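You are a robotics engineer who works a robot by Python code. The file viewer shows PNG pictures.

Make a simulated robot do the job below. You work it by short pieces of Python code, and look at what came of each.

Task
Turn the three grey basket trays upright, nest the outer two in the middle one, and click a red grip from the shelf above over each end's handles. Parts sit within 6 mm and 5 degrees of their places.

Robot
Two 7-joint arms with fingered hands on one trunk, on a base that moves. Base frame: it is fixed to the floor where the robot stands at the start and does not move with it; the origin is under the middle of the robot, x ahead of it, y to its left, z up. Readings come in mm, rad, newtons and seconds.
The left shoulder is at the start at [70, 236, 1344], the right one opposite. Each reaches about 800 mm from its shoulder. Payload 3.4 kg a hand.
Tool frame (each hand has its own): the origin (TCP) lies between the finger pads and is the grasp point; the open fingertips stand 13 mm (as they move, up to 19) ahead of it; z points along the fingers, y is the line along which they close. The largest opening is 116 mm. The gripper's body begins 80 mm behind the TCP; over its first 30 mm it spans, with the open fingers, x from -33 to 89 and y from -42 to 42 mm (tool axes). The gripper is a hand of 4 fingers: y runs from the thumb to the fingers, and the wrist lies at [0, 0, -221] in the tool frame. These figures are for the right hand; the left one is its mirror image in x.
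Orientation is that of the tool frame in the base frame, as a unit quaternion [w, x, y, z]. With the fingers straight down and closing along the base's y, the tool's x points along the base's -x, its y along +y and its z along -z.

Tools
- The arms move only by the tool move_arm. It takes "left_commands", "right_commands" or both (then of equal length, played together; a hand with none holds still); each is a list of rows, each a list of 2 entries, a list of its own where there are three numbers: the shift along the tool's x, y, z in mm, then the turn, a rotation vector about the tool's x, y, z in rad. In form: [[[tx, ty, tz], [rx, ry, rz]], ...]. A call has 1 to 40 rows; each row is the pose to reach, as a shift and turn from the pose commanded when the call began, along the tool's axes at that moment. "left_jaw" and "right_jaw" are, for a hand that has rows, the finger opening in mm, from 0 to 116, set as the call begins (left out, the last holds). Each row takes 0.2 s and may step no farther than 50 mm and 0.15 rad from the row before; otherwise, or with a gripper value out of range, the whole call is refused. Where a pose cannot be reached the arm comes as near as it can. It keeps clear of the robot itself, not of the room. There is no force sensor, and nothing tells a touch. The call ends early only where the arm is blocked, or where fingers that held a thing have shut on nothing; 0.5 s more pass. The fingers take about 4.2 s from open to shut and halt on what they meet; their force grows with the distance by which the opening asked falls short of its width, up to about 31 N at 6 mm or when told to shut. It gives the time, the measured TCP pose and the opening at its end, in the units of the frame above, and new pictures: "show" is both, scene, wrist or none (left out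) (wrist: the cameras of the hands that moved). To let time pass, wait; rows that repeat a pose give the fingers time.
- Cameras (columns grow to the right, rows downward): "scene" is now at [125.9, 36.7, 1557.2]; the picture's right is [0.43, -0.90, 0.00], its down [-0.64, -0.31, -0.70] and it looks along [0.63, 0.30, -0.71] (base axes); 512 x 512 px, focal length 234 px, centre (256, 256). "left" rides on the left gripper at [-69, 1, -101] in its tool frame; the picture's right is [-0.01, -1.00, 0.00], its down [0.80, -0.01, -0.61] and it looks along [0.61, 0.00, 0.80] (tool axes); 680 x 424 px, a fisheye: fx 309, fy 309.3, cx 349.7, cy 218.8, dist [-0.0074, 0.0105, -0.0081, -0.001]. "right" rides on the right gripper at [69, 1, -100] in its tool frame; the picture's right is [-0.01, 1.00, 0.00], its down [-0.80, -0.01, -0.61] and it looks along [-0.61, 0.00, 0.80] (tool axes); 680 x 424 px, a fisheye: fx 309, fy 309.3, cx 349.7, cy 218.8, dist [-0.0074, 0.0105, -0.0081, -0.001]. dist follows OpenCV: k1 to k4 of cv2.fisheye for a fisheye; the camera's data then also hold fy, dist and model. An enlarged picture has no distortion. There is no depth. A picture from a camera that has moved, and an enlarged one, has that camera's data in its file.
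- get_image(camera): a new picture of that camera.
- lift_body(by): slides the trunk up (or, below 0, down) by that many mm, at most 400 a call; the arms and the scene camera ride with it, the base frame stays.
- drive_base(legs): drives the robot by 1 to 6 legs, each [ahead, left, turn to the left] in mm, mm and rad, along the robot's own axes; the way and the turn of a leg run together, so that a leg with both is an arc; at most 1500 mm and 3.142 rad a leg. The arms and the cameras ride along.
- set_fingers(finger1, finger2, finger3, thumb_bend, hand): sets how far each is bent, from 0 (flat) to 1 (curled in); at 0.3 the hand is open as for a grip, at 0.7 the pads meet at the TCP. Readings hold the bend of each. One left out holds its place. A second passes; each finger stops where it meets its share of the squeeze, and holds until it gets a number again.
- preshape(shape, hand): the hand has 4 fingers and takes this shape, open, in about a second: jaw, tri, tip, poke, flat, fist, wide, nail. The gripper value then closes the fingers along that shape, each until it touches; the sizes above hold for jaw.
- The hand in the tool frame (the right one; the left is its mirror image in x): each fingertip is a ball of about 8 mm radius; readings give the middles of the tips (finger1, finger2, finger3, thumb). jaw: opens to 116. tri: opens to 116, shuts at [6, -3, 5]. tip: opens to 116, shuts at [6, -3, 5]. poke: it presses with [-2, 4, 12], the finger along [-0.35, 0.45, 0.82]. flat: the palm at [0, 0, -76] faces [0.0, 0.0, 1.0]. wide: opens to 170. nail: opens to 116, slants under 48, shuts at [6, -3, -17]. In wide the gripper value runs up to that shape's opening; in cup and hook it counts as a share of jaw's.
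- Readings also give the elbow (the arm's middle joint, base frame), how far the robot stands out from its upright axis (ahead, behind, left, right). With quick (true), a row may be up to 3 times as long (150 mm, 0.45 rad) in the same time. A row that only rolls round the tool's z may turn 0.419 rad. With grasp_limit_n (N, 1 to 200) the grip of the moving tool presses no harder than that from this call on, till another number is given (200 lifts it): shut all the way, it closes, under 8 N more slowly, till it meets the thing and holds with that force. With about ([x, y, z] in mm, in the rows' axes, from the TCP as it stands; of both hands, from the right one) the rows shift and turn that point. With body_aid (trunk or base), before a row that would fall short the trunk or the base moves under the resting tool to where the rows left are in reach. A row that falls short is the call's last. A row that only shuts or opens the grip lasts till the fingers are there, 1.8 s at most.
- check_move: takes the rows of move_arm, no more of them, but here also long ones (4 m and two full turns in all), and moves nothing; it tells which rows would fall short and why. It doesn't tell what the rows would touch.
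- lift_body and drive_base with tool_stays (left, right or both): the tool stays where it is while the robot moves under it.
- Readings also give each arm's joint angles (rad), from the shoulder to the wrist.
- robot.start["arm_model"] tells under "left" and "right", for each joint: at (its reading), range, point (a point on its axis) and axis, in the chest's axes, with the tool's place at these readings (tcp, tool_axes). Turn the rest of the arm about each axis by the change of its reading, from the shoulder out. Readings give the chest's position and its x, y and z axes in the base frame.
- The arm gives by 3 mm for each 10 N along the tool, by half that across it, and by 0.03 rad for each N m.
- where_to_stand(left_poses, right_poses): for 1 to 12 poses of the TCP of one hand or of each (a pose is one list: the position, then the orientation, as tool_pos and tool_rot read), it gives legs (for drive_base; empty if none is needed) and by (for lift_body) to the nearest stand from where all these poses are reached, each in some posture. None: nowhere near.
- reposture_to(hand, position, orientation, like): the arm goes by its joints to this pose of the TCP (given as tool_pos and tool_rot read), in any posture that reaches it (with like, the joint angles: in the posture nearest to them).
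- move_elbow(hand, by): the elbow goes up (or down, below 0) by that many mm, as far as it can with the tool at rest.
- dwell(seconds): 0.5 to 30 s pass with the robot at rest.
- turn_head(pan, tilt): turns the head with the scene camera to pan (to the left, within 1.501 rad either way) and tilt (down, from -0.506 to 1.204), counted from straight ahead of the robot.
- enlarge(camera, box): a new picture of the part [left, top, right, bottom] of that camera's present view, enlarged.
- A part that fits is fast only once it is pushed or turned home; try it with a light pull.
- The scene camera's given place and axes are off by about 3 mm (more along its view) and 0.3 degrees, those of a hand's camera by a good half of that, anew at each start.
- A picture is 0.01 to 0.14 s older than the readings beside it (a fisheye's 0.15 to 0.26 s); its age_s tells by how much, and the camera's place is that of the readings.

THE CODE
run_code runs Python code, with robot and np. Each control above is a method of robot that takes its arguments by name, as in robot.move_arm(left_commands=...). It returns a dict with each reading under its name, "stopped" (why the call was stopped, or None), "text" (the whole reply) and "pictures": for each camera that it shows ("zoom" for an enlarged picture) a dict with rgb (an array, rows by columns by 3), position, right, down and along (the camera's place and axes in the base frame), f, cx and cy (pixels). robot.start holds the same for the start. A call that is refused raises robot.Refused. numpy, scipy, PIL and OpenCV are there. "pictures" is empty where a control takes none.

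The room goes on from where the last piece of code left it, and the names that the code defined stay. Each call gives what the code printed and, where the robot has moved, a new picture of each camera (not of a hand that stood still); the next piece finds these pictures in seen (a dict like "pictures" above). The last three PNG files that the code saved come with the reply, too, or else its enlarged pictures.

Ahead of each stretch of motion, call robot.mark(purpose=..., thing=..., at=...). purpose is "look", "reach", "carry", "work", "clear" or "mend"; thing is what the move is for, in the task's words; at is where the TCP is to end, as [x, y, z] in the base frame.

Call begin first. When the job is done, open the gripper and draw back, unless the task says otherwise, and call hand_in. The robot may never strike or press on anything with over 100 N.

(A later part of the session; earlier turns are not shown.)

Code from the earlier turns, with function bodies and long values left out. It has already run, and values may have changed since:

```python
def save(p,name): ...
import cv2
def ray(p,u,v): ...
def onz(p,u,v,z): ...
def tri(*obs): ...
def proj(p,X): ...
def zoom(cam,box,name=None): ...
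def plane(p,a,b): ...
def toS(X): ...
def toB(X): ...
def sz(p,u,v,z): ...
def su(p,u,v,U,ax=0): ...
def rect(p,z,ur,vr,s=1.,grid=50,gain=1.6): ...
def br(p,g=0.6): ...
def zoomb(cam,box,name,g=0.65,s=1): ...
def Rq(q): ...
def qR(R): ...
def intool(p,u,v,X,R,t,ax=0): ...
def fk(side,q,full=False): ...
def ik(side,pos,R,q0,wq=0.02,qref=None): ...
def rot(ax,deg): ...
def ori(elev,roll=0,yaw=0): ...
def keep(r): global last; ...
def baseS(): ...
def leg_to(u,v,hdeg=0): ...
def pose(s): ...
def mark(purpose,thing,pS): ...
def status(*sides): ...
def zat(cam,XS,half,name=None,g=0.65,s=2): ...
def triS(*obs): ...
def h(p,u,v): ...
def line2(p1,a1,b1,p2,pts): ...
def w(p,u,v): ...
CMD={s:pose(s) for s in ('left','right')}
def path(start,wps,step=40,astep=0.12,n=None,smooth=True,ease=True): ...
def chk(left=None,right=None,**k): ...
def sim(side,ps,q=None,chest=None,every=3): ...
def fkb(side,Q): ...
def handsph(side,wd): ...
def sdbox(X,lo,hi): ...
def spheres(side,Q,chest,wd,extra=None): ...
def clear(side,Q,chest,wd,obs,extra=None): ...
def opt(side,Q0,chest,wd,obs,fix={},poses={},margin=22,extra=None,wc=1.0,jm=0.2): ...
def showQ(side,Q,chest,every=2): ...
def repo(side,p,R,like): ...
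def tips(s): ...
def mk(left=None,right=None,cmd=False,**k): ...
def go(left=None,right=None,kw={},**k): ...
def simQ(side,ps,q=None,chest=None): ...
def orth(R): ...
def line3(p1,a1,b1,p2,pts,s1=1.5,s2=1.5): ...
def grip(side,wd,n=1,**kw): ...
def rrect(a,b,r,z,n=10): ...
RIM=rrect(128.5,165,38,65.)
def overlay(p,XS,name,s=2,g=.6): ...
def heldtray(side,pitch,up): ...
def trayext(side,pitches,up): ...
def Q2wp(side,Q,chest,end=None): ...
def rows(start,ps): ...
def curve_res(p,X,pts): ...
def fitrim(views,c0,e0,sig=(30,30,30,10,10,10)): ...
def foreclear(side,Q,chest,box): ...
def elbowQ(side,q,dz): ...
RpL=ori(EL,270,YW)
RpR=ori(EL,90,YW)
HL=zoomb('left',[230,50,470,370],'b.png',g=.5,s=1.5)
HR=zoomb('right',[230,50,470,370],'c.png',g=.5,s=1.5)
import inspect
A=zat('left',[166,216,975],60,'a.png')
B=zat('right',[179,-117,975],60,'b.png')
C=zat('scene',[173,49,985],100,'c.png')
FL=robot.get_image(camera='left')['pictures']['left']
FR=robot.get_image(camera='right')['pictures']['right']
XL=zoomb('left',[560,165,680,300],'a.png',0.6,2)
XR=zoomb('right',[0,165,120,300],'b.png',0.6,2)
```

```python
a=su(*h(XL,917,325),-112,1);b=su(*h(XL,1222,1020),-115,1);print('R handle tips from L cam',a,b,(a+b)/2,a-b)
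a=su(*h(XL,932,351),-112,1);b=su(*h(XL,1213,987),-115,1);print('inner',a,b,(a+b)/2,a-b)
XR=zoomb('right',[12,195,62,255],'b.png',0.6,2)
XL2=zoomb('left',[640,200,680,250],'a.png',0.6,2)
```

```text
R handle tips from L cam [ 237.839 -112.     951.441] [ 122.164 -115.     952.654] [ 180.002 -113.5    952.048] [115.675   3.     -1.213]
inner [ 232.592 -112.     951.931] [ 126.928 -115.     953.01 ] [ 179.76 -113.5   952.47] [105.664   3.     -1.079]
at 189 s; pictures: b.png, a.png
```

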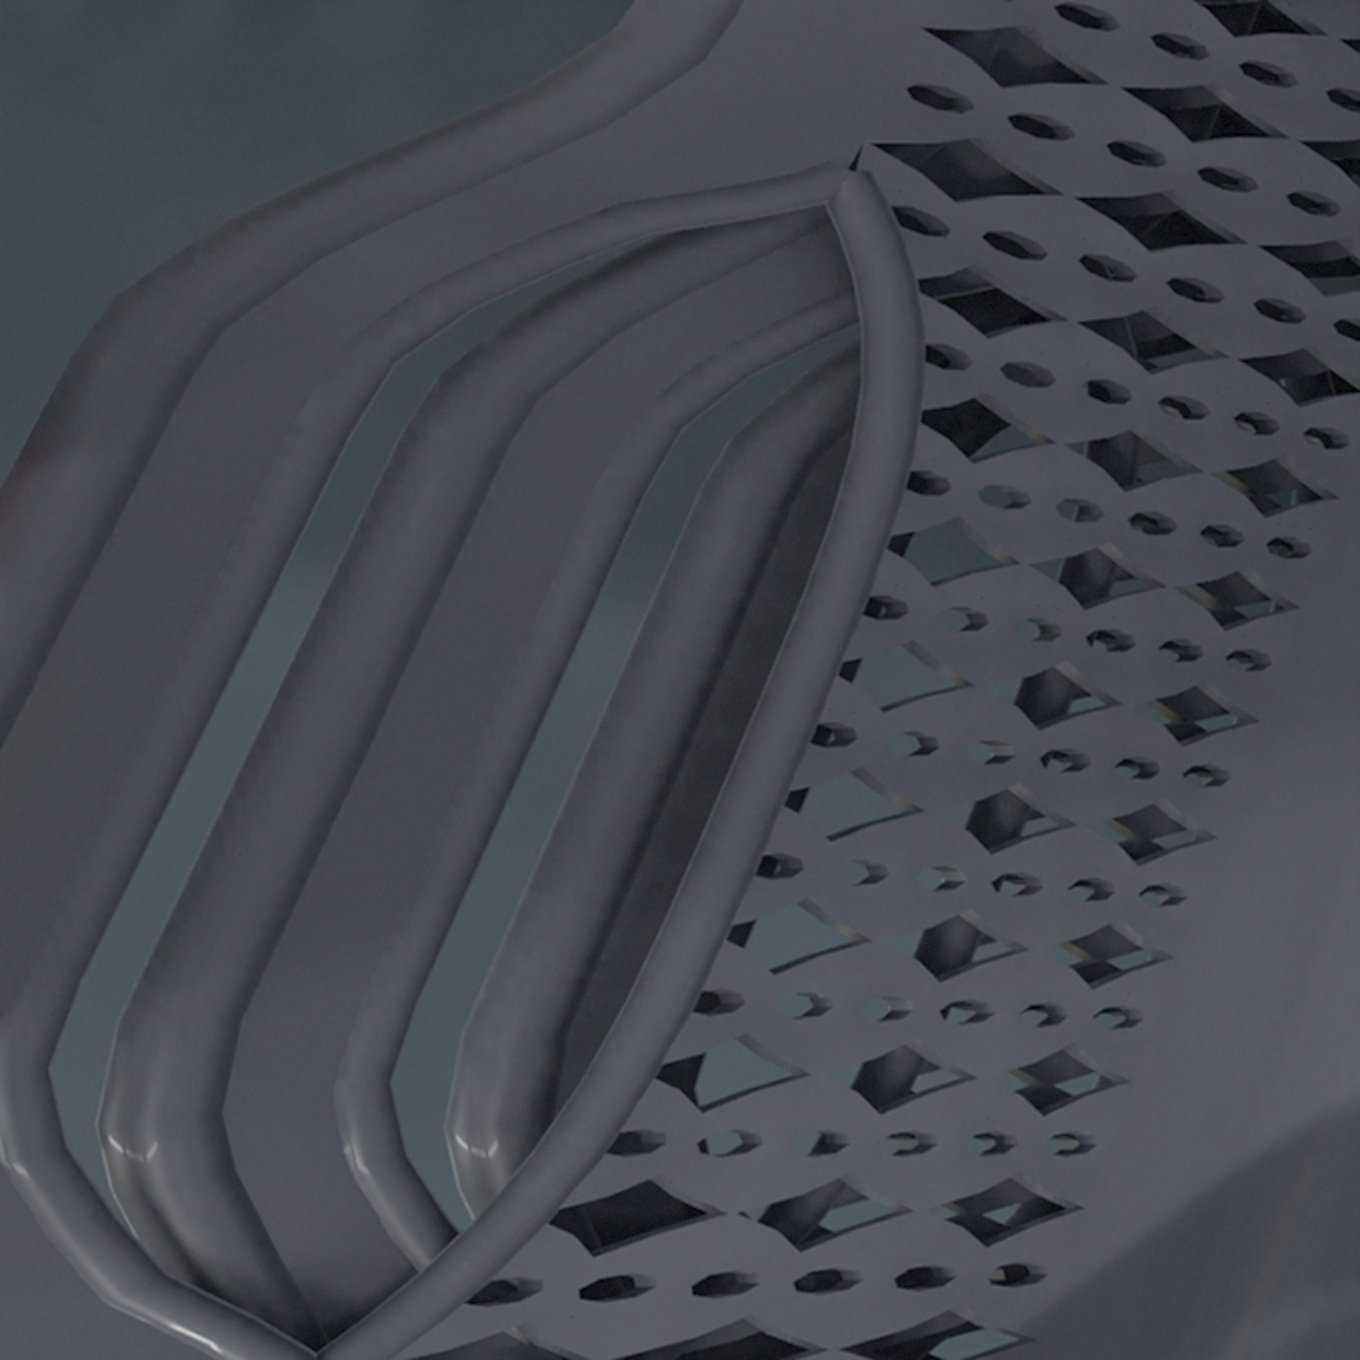

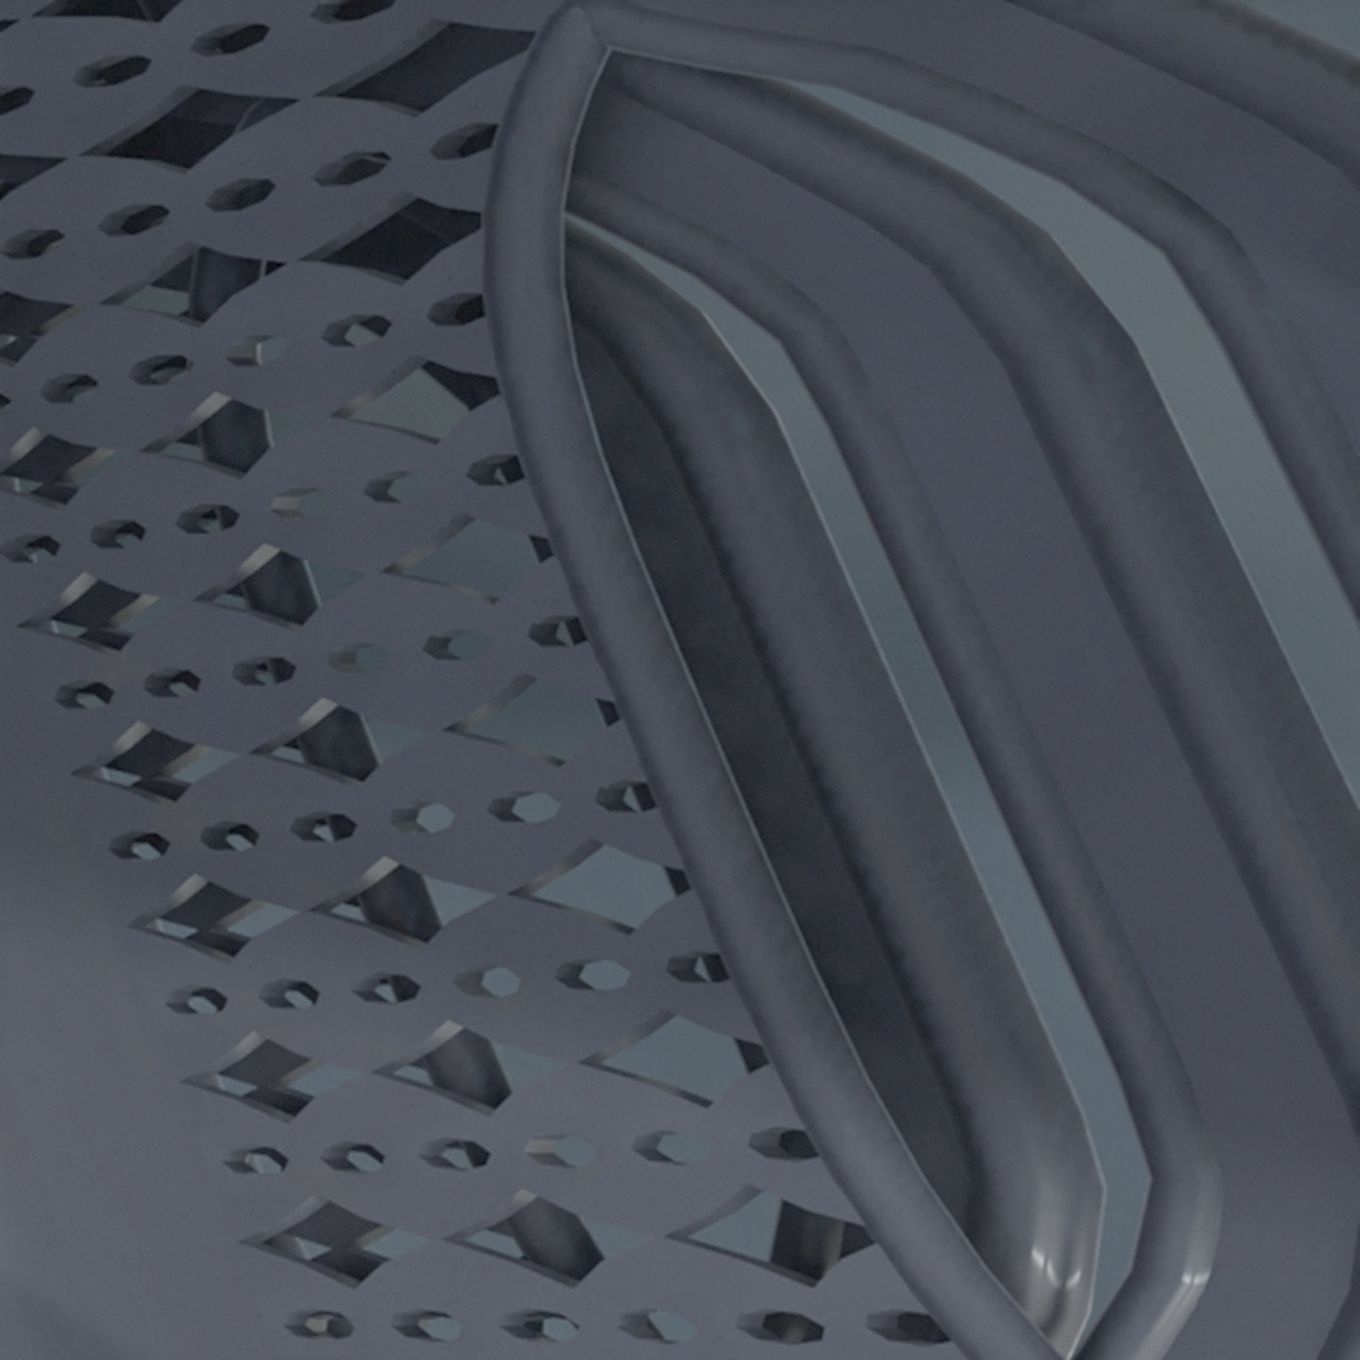

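```python
a=su(*h(XR,828,206),208,1);b=su(*h(XR,317,1357),204,1);print('L handle inner tips from R cam',a,b,(a+b)/2,a-b)
a=su(*h(XL2,610,50),-111.5,1);b=su(*h(XL2,1072,1360),-115,1);print('R handle inner tips from L cam',a,b,(a+b)/2,a-b)
print('label L',sz(FL,1091/2,449/2,899),sz(FL,1095/2,531/2,899))
print('label R',sz(FR,317/2,450/2,899),sz(FR,305/2,533/2,899))
# far and near rim seen from both
for nm,P,pts in (('L',FL,[(850,129),(1000,150),(1150,184),(1200,783),(1290,742)]),('R',FR,[(560,133),(400,153),(220,194),(230,797),(120,750)])):
    print(nm,[sz(P,x/2,y/2,963).round(1) for x,y in pts])
YL=zoomb('left',[335,285,395,345],'a.png',0.6,1.5)
YR=zoomb('right',[310,285,370,345],'b.png',0.6,1.5)
```

```text
L handle inner tips from R cam [218.192 208.    953.727] [113.089 204.    953.908] [165.641 206.    953.817] [105.104   4.     -0.181]
R handle inner tips from L cam [ 232.996 -111.5    952.183] [ 137.672 -115.     948.191] [ 185.334 -113.25   950.187] [95.324  3.5    3.992]
label L [192.709  34.863 899.   ] [154.408  36.202 899.   ]
label R [191.668  57.827 899.   ] [153.112  58.399 899.   ]
L [array([297.6, 165. , 963. ]), array([299.7, 100.1, 963. ]), array([302.8,  15.8, 963. ]), array([ 48.7,  24.6, 963. ]), array([ 50.8, -40.7, 963. ])]
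R [array([304.5, -61.6, 963. ]), array([301.8,   6.8, 963. ]), array([297.6, 110.7, 963. ]), array([ 48. ,  45.2, 963. ]), array([ 44.9, 117.3, 963. ])]
at 189 s; pictures: a.png, b.png
```

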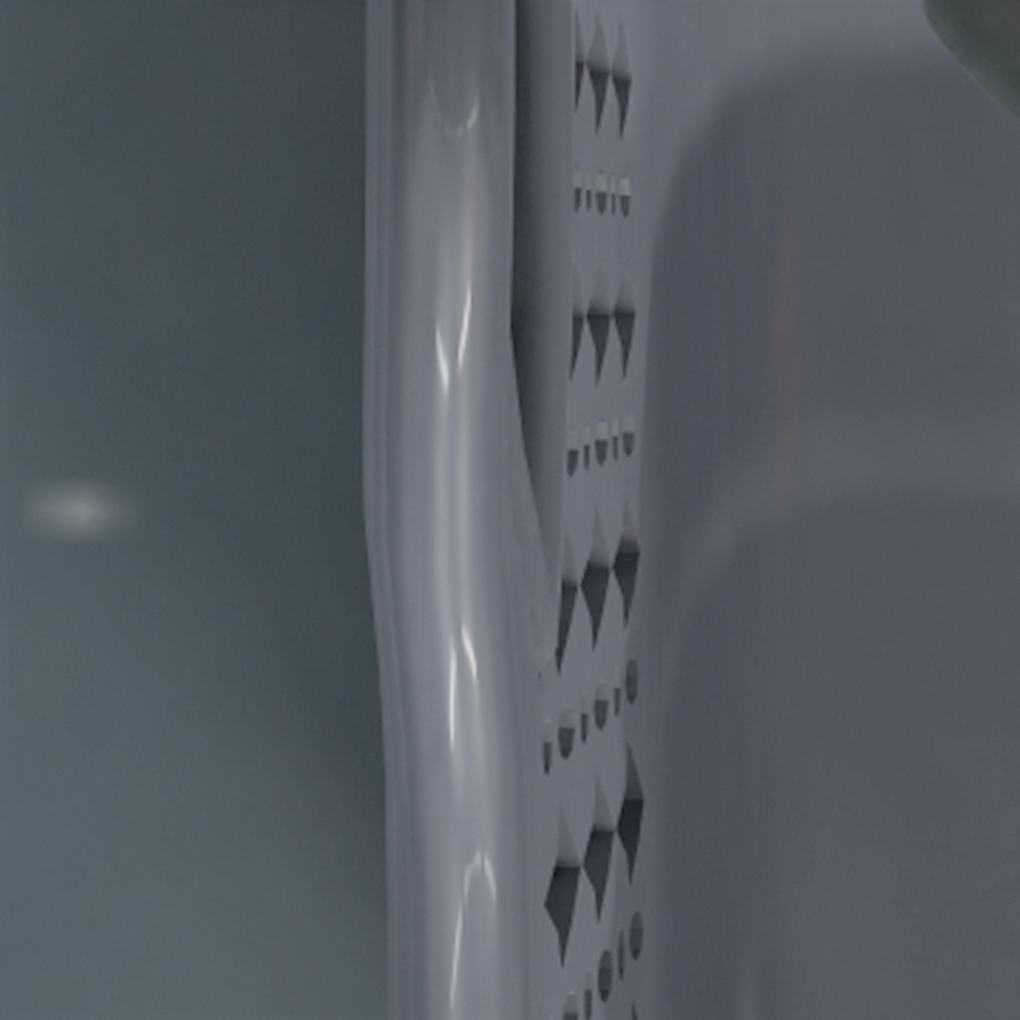

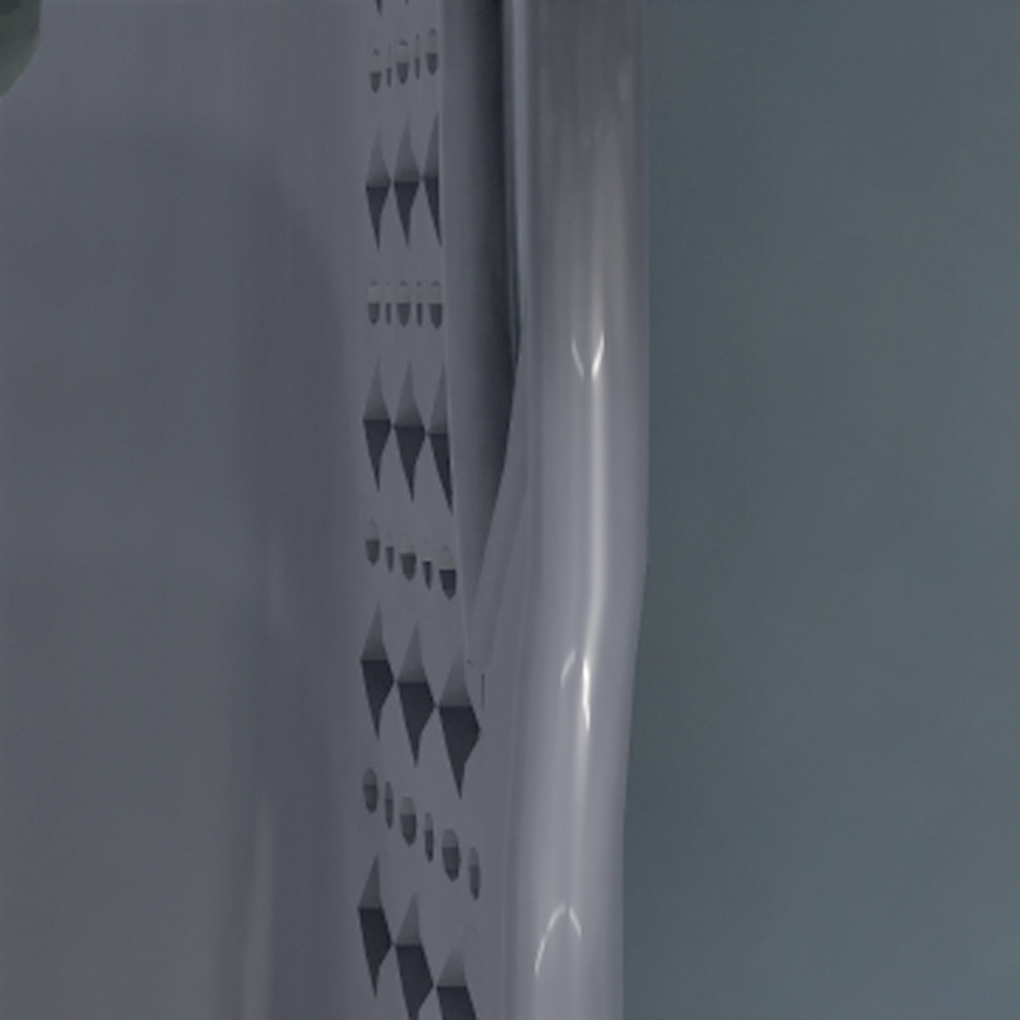

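```python
print(sz(*w(YL,540,676),952),sz(*w(YR,483,690),952))
print(CMD['left'][0],CMD['right'][0])
cL=CMD['left'][0]+[-2.0,-5.4,0];cR=CMD['right'][0]+[-0.7,1.5,0]
def at(c,z): return np.array([c[0],c[1],z])
print(chk(left=[(at(cL,1013),RpL),(at(cL,968),RpL)],right=[(at(cR,1013),RpR),(at(cR,968),RpR)],cmd=True))
mark('carry','red grips over the handles',at(cL,1013))
r=go(left=[(at(cL,1013),RpL)],right=[(at(cR,1013),RpR)],cmd=True,n=2)
A=zat('left',[150,212,979],45,'a.png')
B=zat('right',[163,-117,979],45,'b.png')
```

```text
[109.372 203.597 952.   ] [ 120.996 -113.451  952.   ]
[ 163.  218. 1022.] [ 176. -119. 1022.]
[2, 2] every row is in reach
left fingertips at the last pose, as now bent (base frame): [[534.0, 423.0, 980.0], [513.0, 412.0, 950.0], [521.0, 393.0, 950.0], [543.0, 400.0, 980.0]]
right fingertips at the last pose, as now bent (base frame): [[663.0, 94.0, 981.0], [642.0, 88.0, 950.0], [634.0, 108.0, 950.0], [655.0, 117.0, 980.0]]
{'stopped': None, 'text': 'every row is in reach\nleft fingertips at the last pose, as now bent (base frame): [[534.0, 423.0, 980.0], [513.0, 412.0, 950.0], [521.0, 393.0, 950.0], [543.0, 400.0, 980.0]]\nright fingertips at the last pose, as now bent (base frame): [[663.0, 94.0, 981.0], [642.0, 88.0, 950.0], [634.0, 108.0, 950.0], [655.0, 117.0, 980.0]]', 'every row is in reach': '', 'left fingertips at the last pose, as now bent (base frame)': [[534.0, 423.0, 980.0], [513.0, 412.0, 950.0], [521.0, 393.0, 950.0], [543.0, 400.0, 980.0]], 'right fingertips at the last pose, as now bent (base frame)': [[663.0, 94.0, 981.0], [642.0, 88.0, 950.0], [634.0, 108.0, 950.0], [655.0, 117.0, 980.0]], 'pictures': {}}
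t 190.0 base [-419.642   12.664    0.044] chest [-416.225   12.748 1014.4  ]
left [ 164.227  213.123 1012.5  ] z [ 0.787  0.029 -0.616] y [-0.04   0.999 -0.004] w 12.3 q [1.588, 0.901, -1.152, 1.99, -2.189, 1.517, -0.545] elb [-159.514  449.293 1029.   ]
right [ 176.816 -116.127 1012.   ] z [ 0.79   0.029 -0.612] y [ 0.04  -0.999  0.004] w 12.3 q [1.529, 0.663, -1.096, 1.883, 0.853, -1.573, 2.573] elb [-117.032 -370.932 1019.4  ]
  rows 2 err left [ 3.227  0.523 -0.5  ] [-0.203 -0.004  0.096]
  rows 2 err right [ 1.516  1.373 -1.   ] [-0.24  -0.258  0.096]
at 190 s; pictures: scene, right, left, a.png, b.png
```

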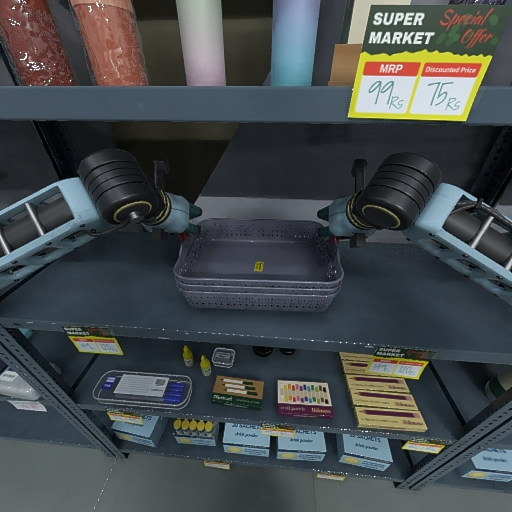

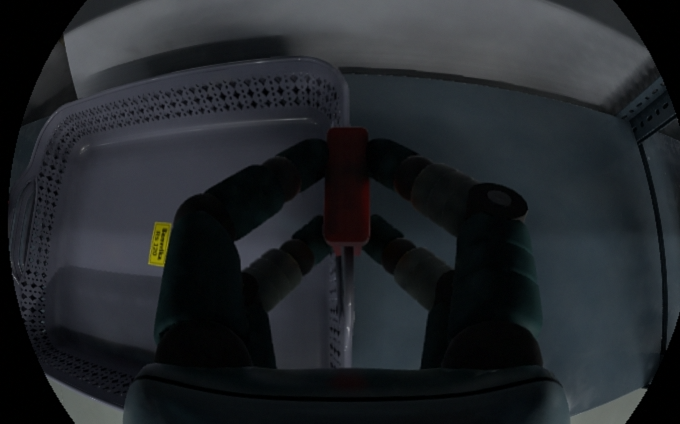

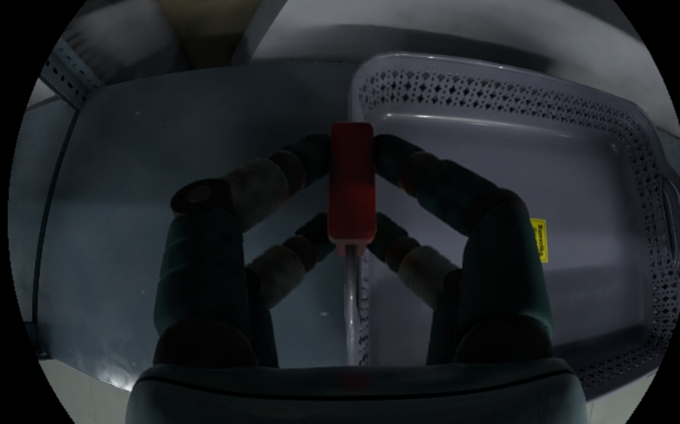

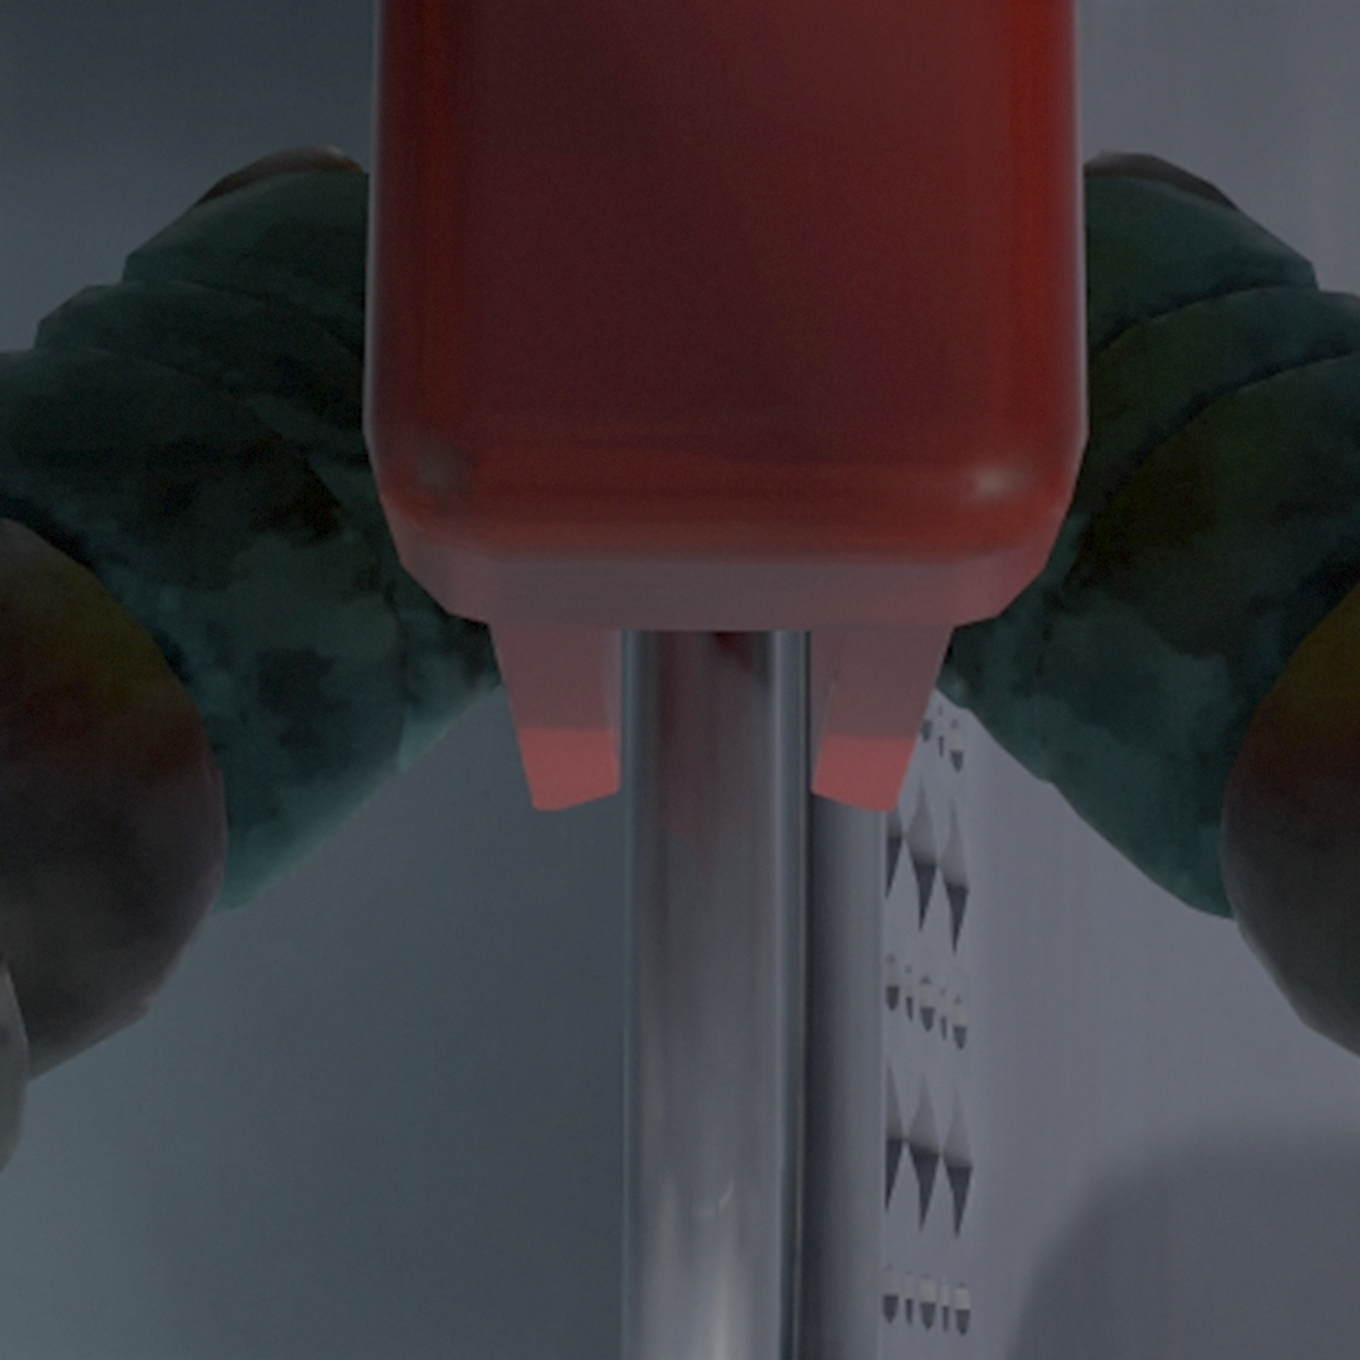

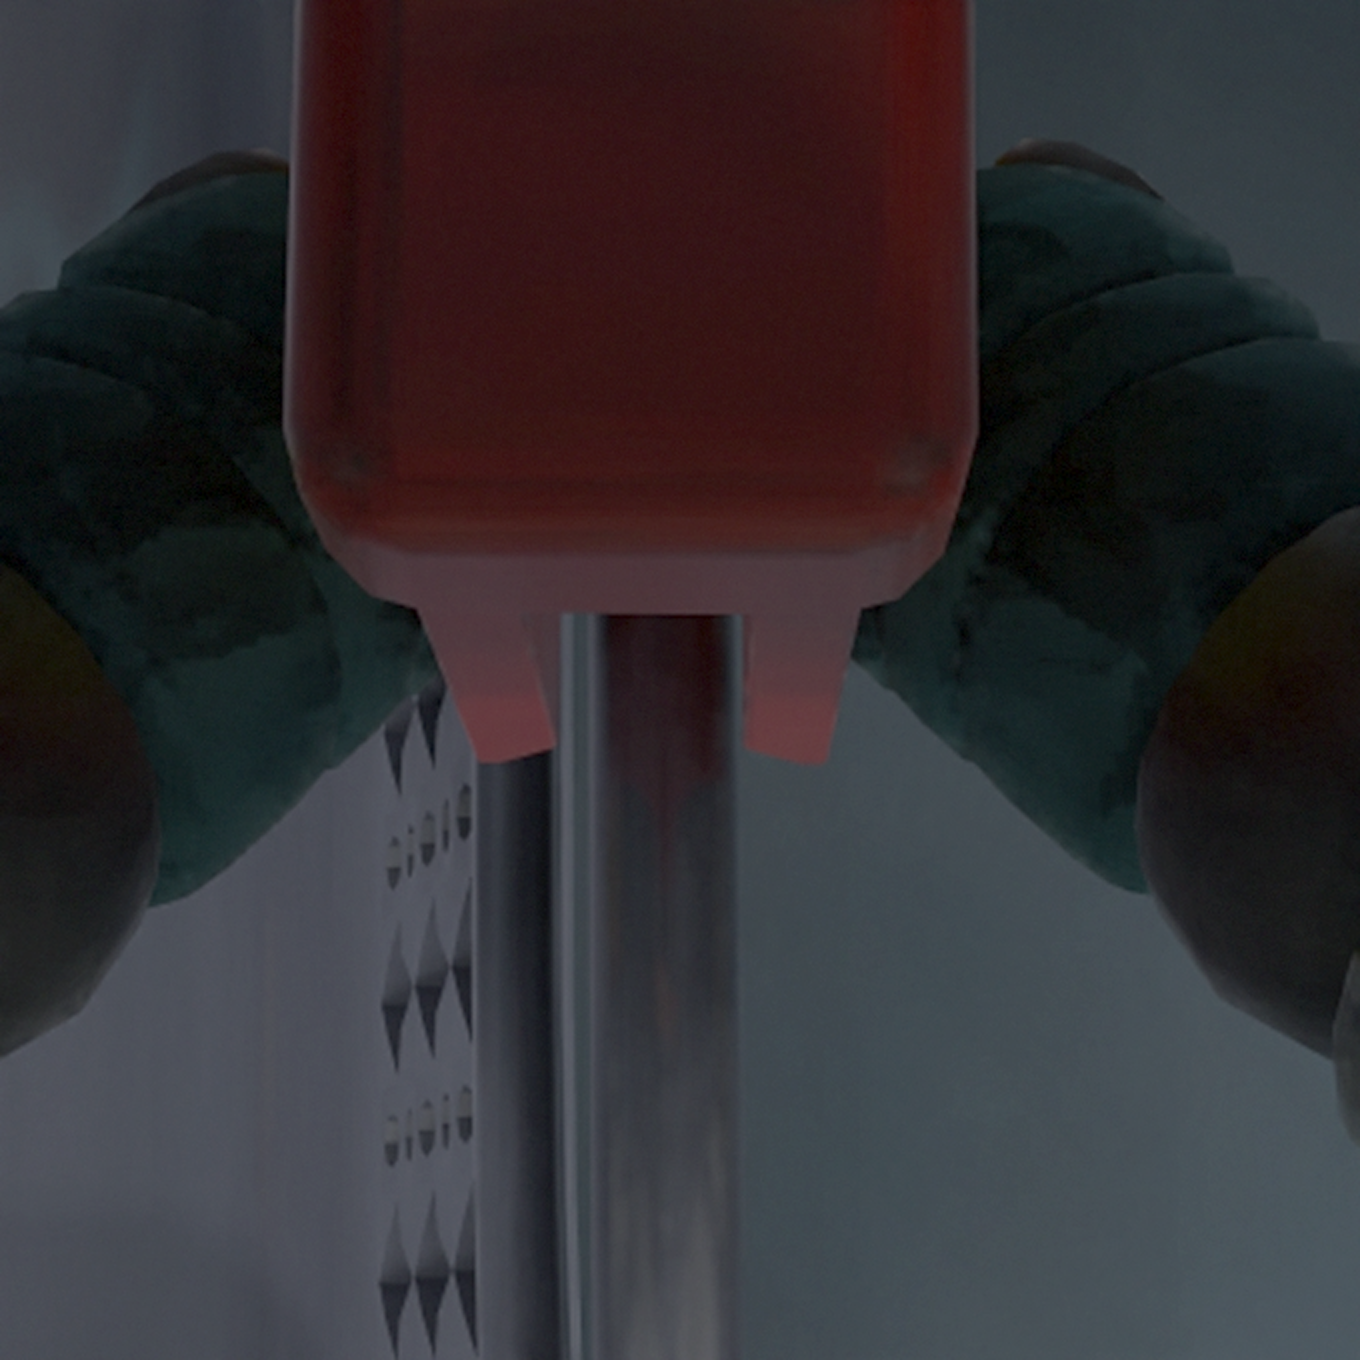

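```python
cL=cL+[-0.5,0,0];cR=cR+[0,-0.6,0]
mark('work','red grips onto the handles',at(cL,976))
r=go(left=[(at(cL,976),RpL)],right=[(at(cR,976),RpR)],cmd=True,n=7)
A=zat('left',[150,212,960],60,'a.png')
B=zat('right',[163,-117,960],60,'b.png')
C=zat('scene',[173,49,965],100,'c.png')
```

```text
t 191.7 base [-419.642   12.664    0.044] chest [-417.937   12.389 1013.   ]
left [162.667 212.288 976.9  ] z [ 0.79   0.027 -0.612] y [-0.039  0.999 -0.006] w 12.3 q [1.518, 0.934, -1.183, 2.044, -2.257, 1.464, -0.497] elb [-166.16   451.494 1016.6  ]
right [ 174.619 -117.269  979.3  ] z [ 0.791  0.028 -0.611] y [ 0.038 -0.999  0.004] w 12.3 q [1.475, 0.702, -1.141, 1.934, 0.803, -1.517, 2.618] elb [-122.509 -381.522 1004.7  ]
  rows 7 err left [ 2.167 -0.312  0.9  ] [-0.342 -0.243  0.047]
  rows 7 err right [-0.681  0.831  3.3  ] [-0.206 -0.367 -0.014]
at 192 s; pictures: scene, right, left, a.png, b.png, c.png
```

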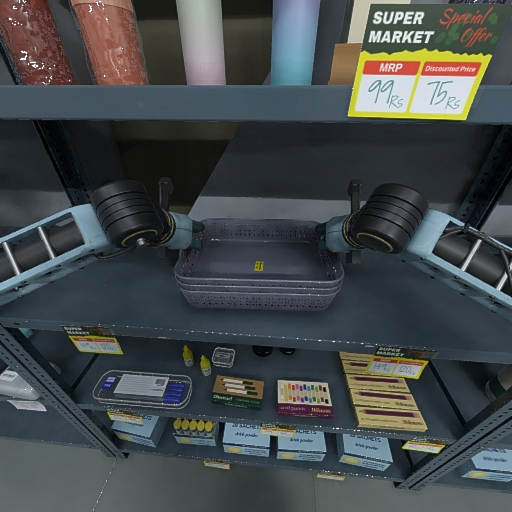

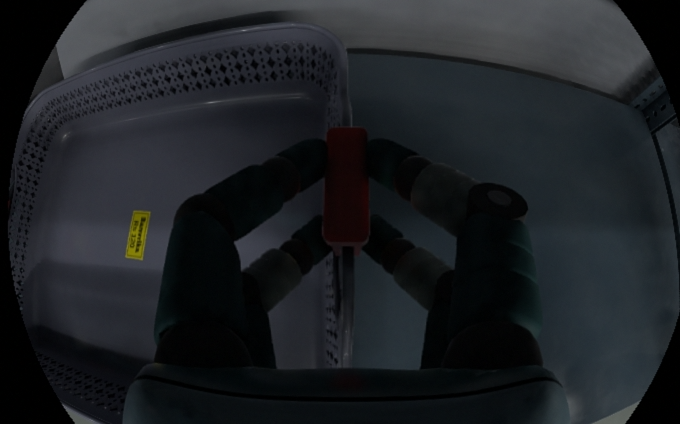

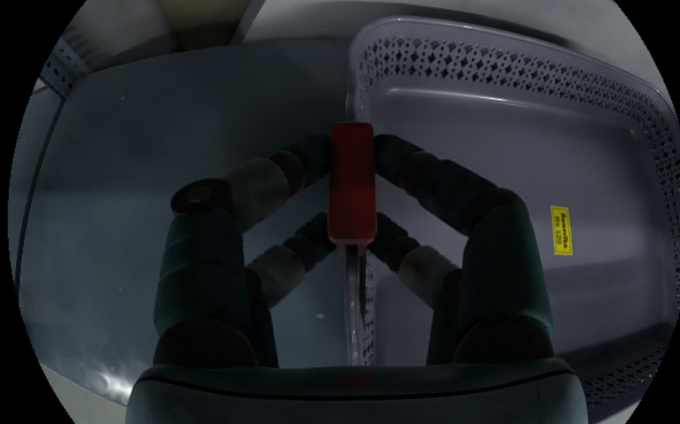

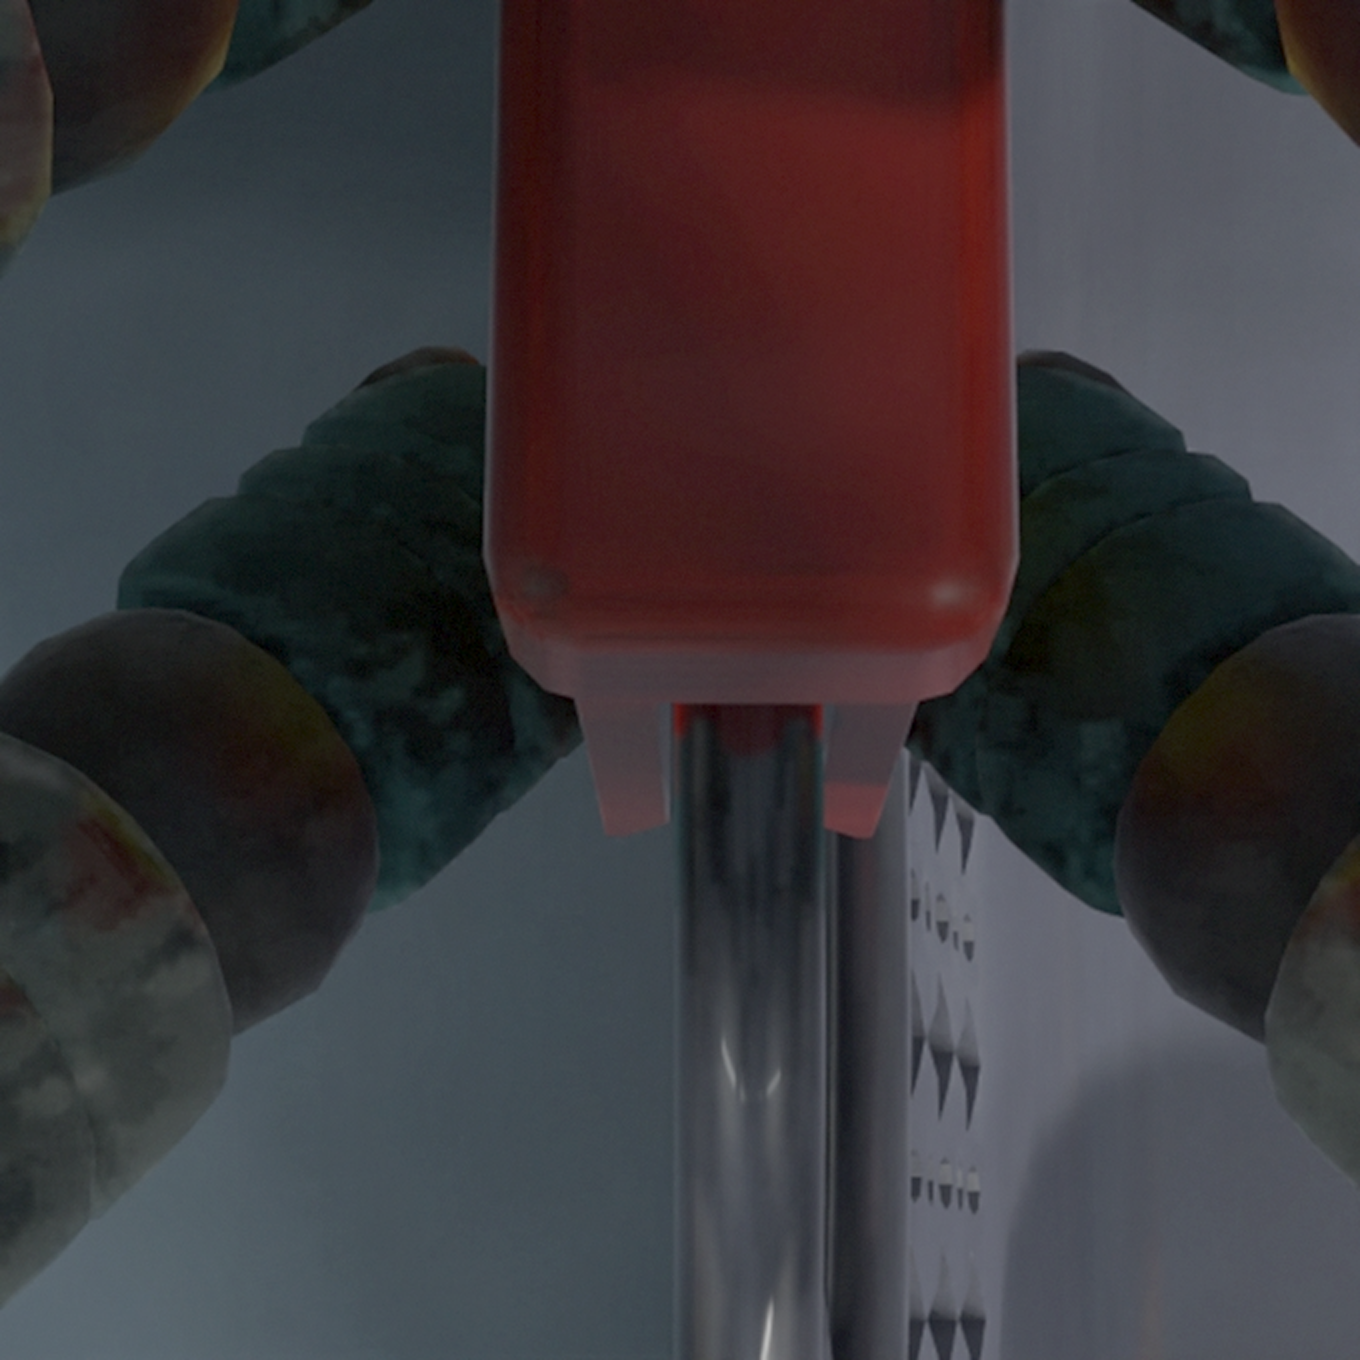

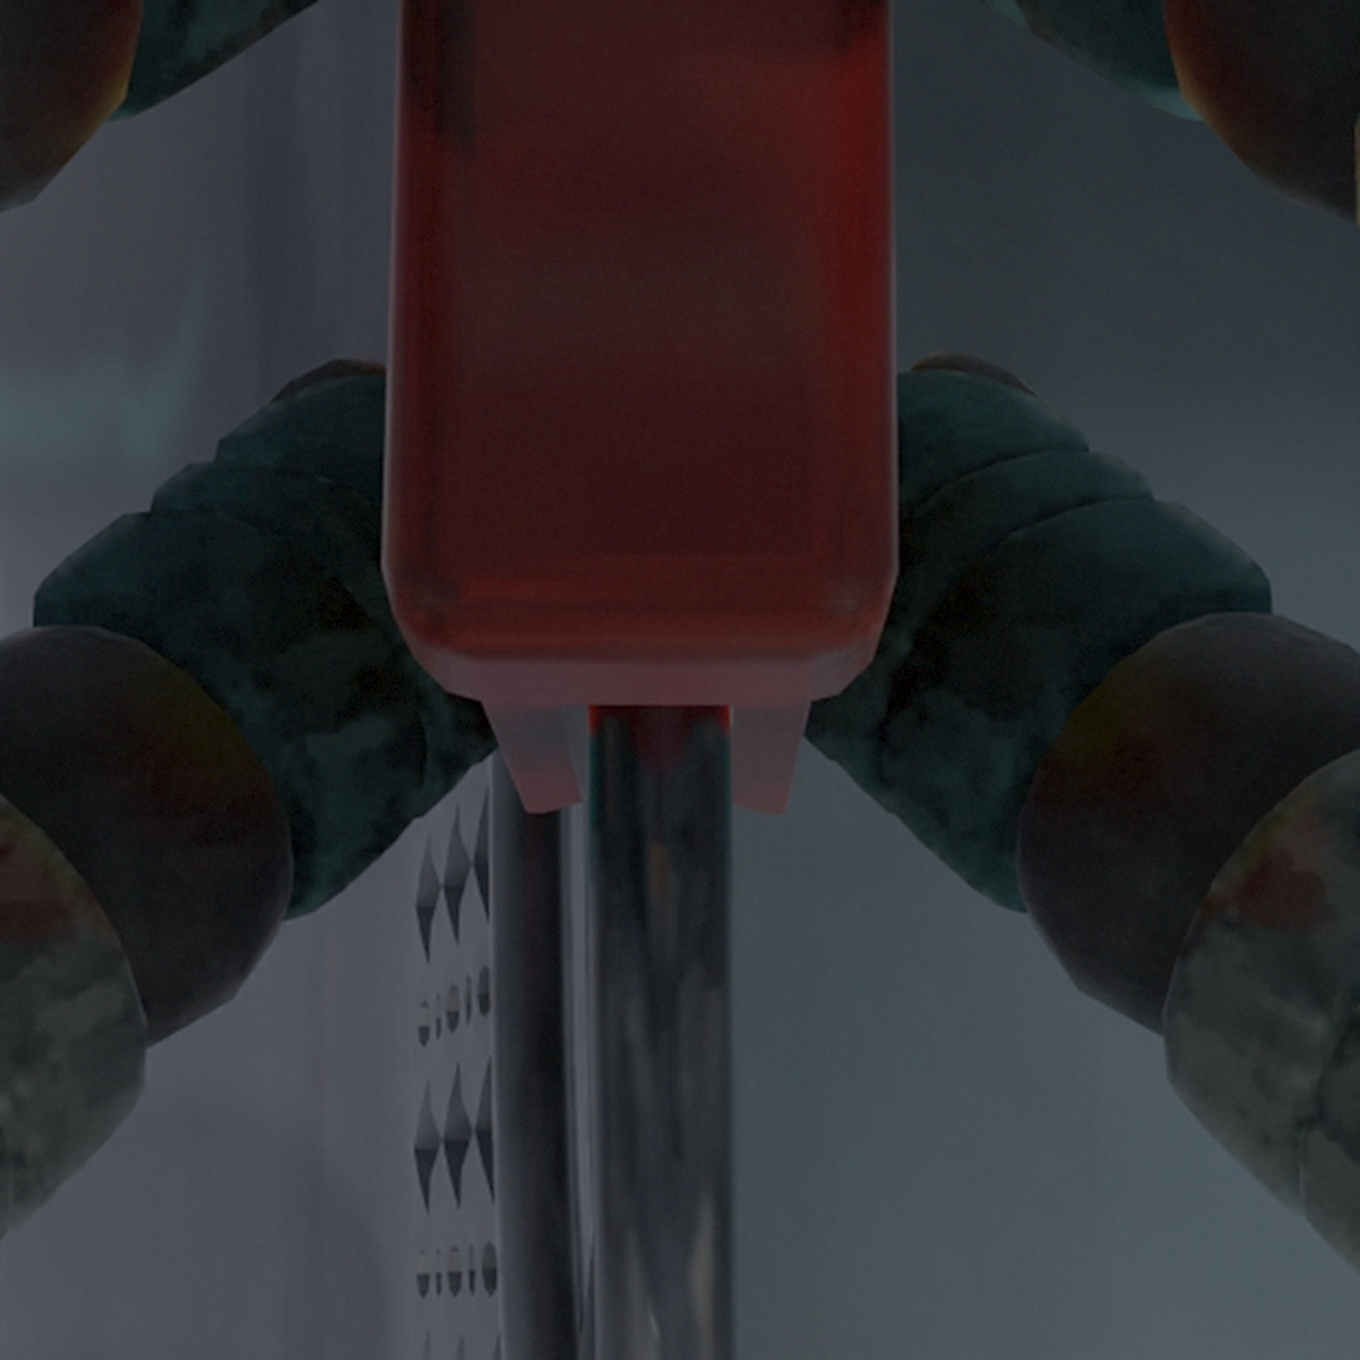

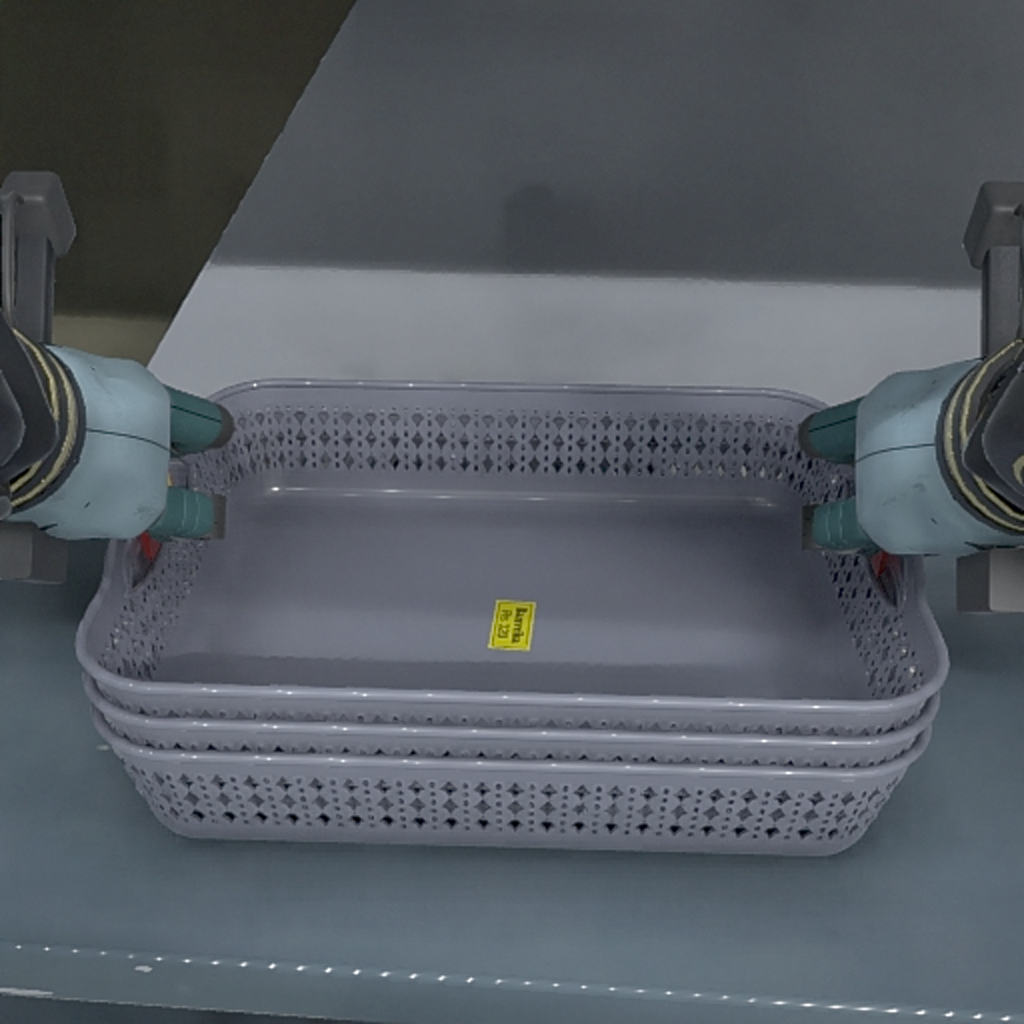

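```python
mark('work','press red grips home',at(cL,975))
r=go(left=[(at(cL,970),RpL)],right=[(at(cR+[1,0,0],971),RpR)],cmd=True,n=3)
A=zat('left',[150,212,960],60,'a.png')
B=zat('right',[163,-117,960],60,'b.png')
C=zat('scene',[173,49,965],100,'c.png')
```

```text
t 192.6 base [-419.547   12.631    0.044] chest [-418.828   11.958 1013.4  ]
left [161.242 212.148 975.9  ] z [ 0.793  0.026 -0.609] y [-0.037  0.999 -0.006] w 12.3 q [1.511, 0.932, -1.187, 2.044, -2.269, 1.457, -0.494] elb [-164.434  450.366 1014.5  ]
right [ 175.379 -117.216  977.5  ] z [ 0.793  0.03  -0.608] y [ 0.039 -0.999  0.003] w 12.3 q [1.468, 0.702, -1.143, 1.934, 0.796, -1.51, 2.618] elb [-124.174 -378.085 1001.3  ]
  rows 3 err left [ 0.742 -0.452  5.9  ] [-0.33  -0.504 -0.054]
  rows 3 err right [-0.921  0.884  6.5  ] [-0.127 -0.534  0.045]
at 193 s; pictures: scene, a.png, b.png, c.png
```

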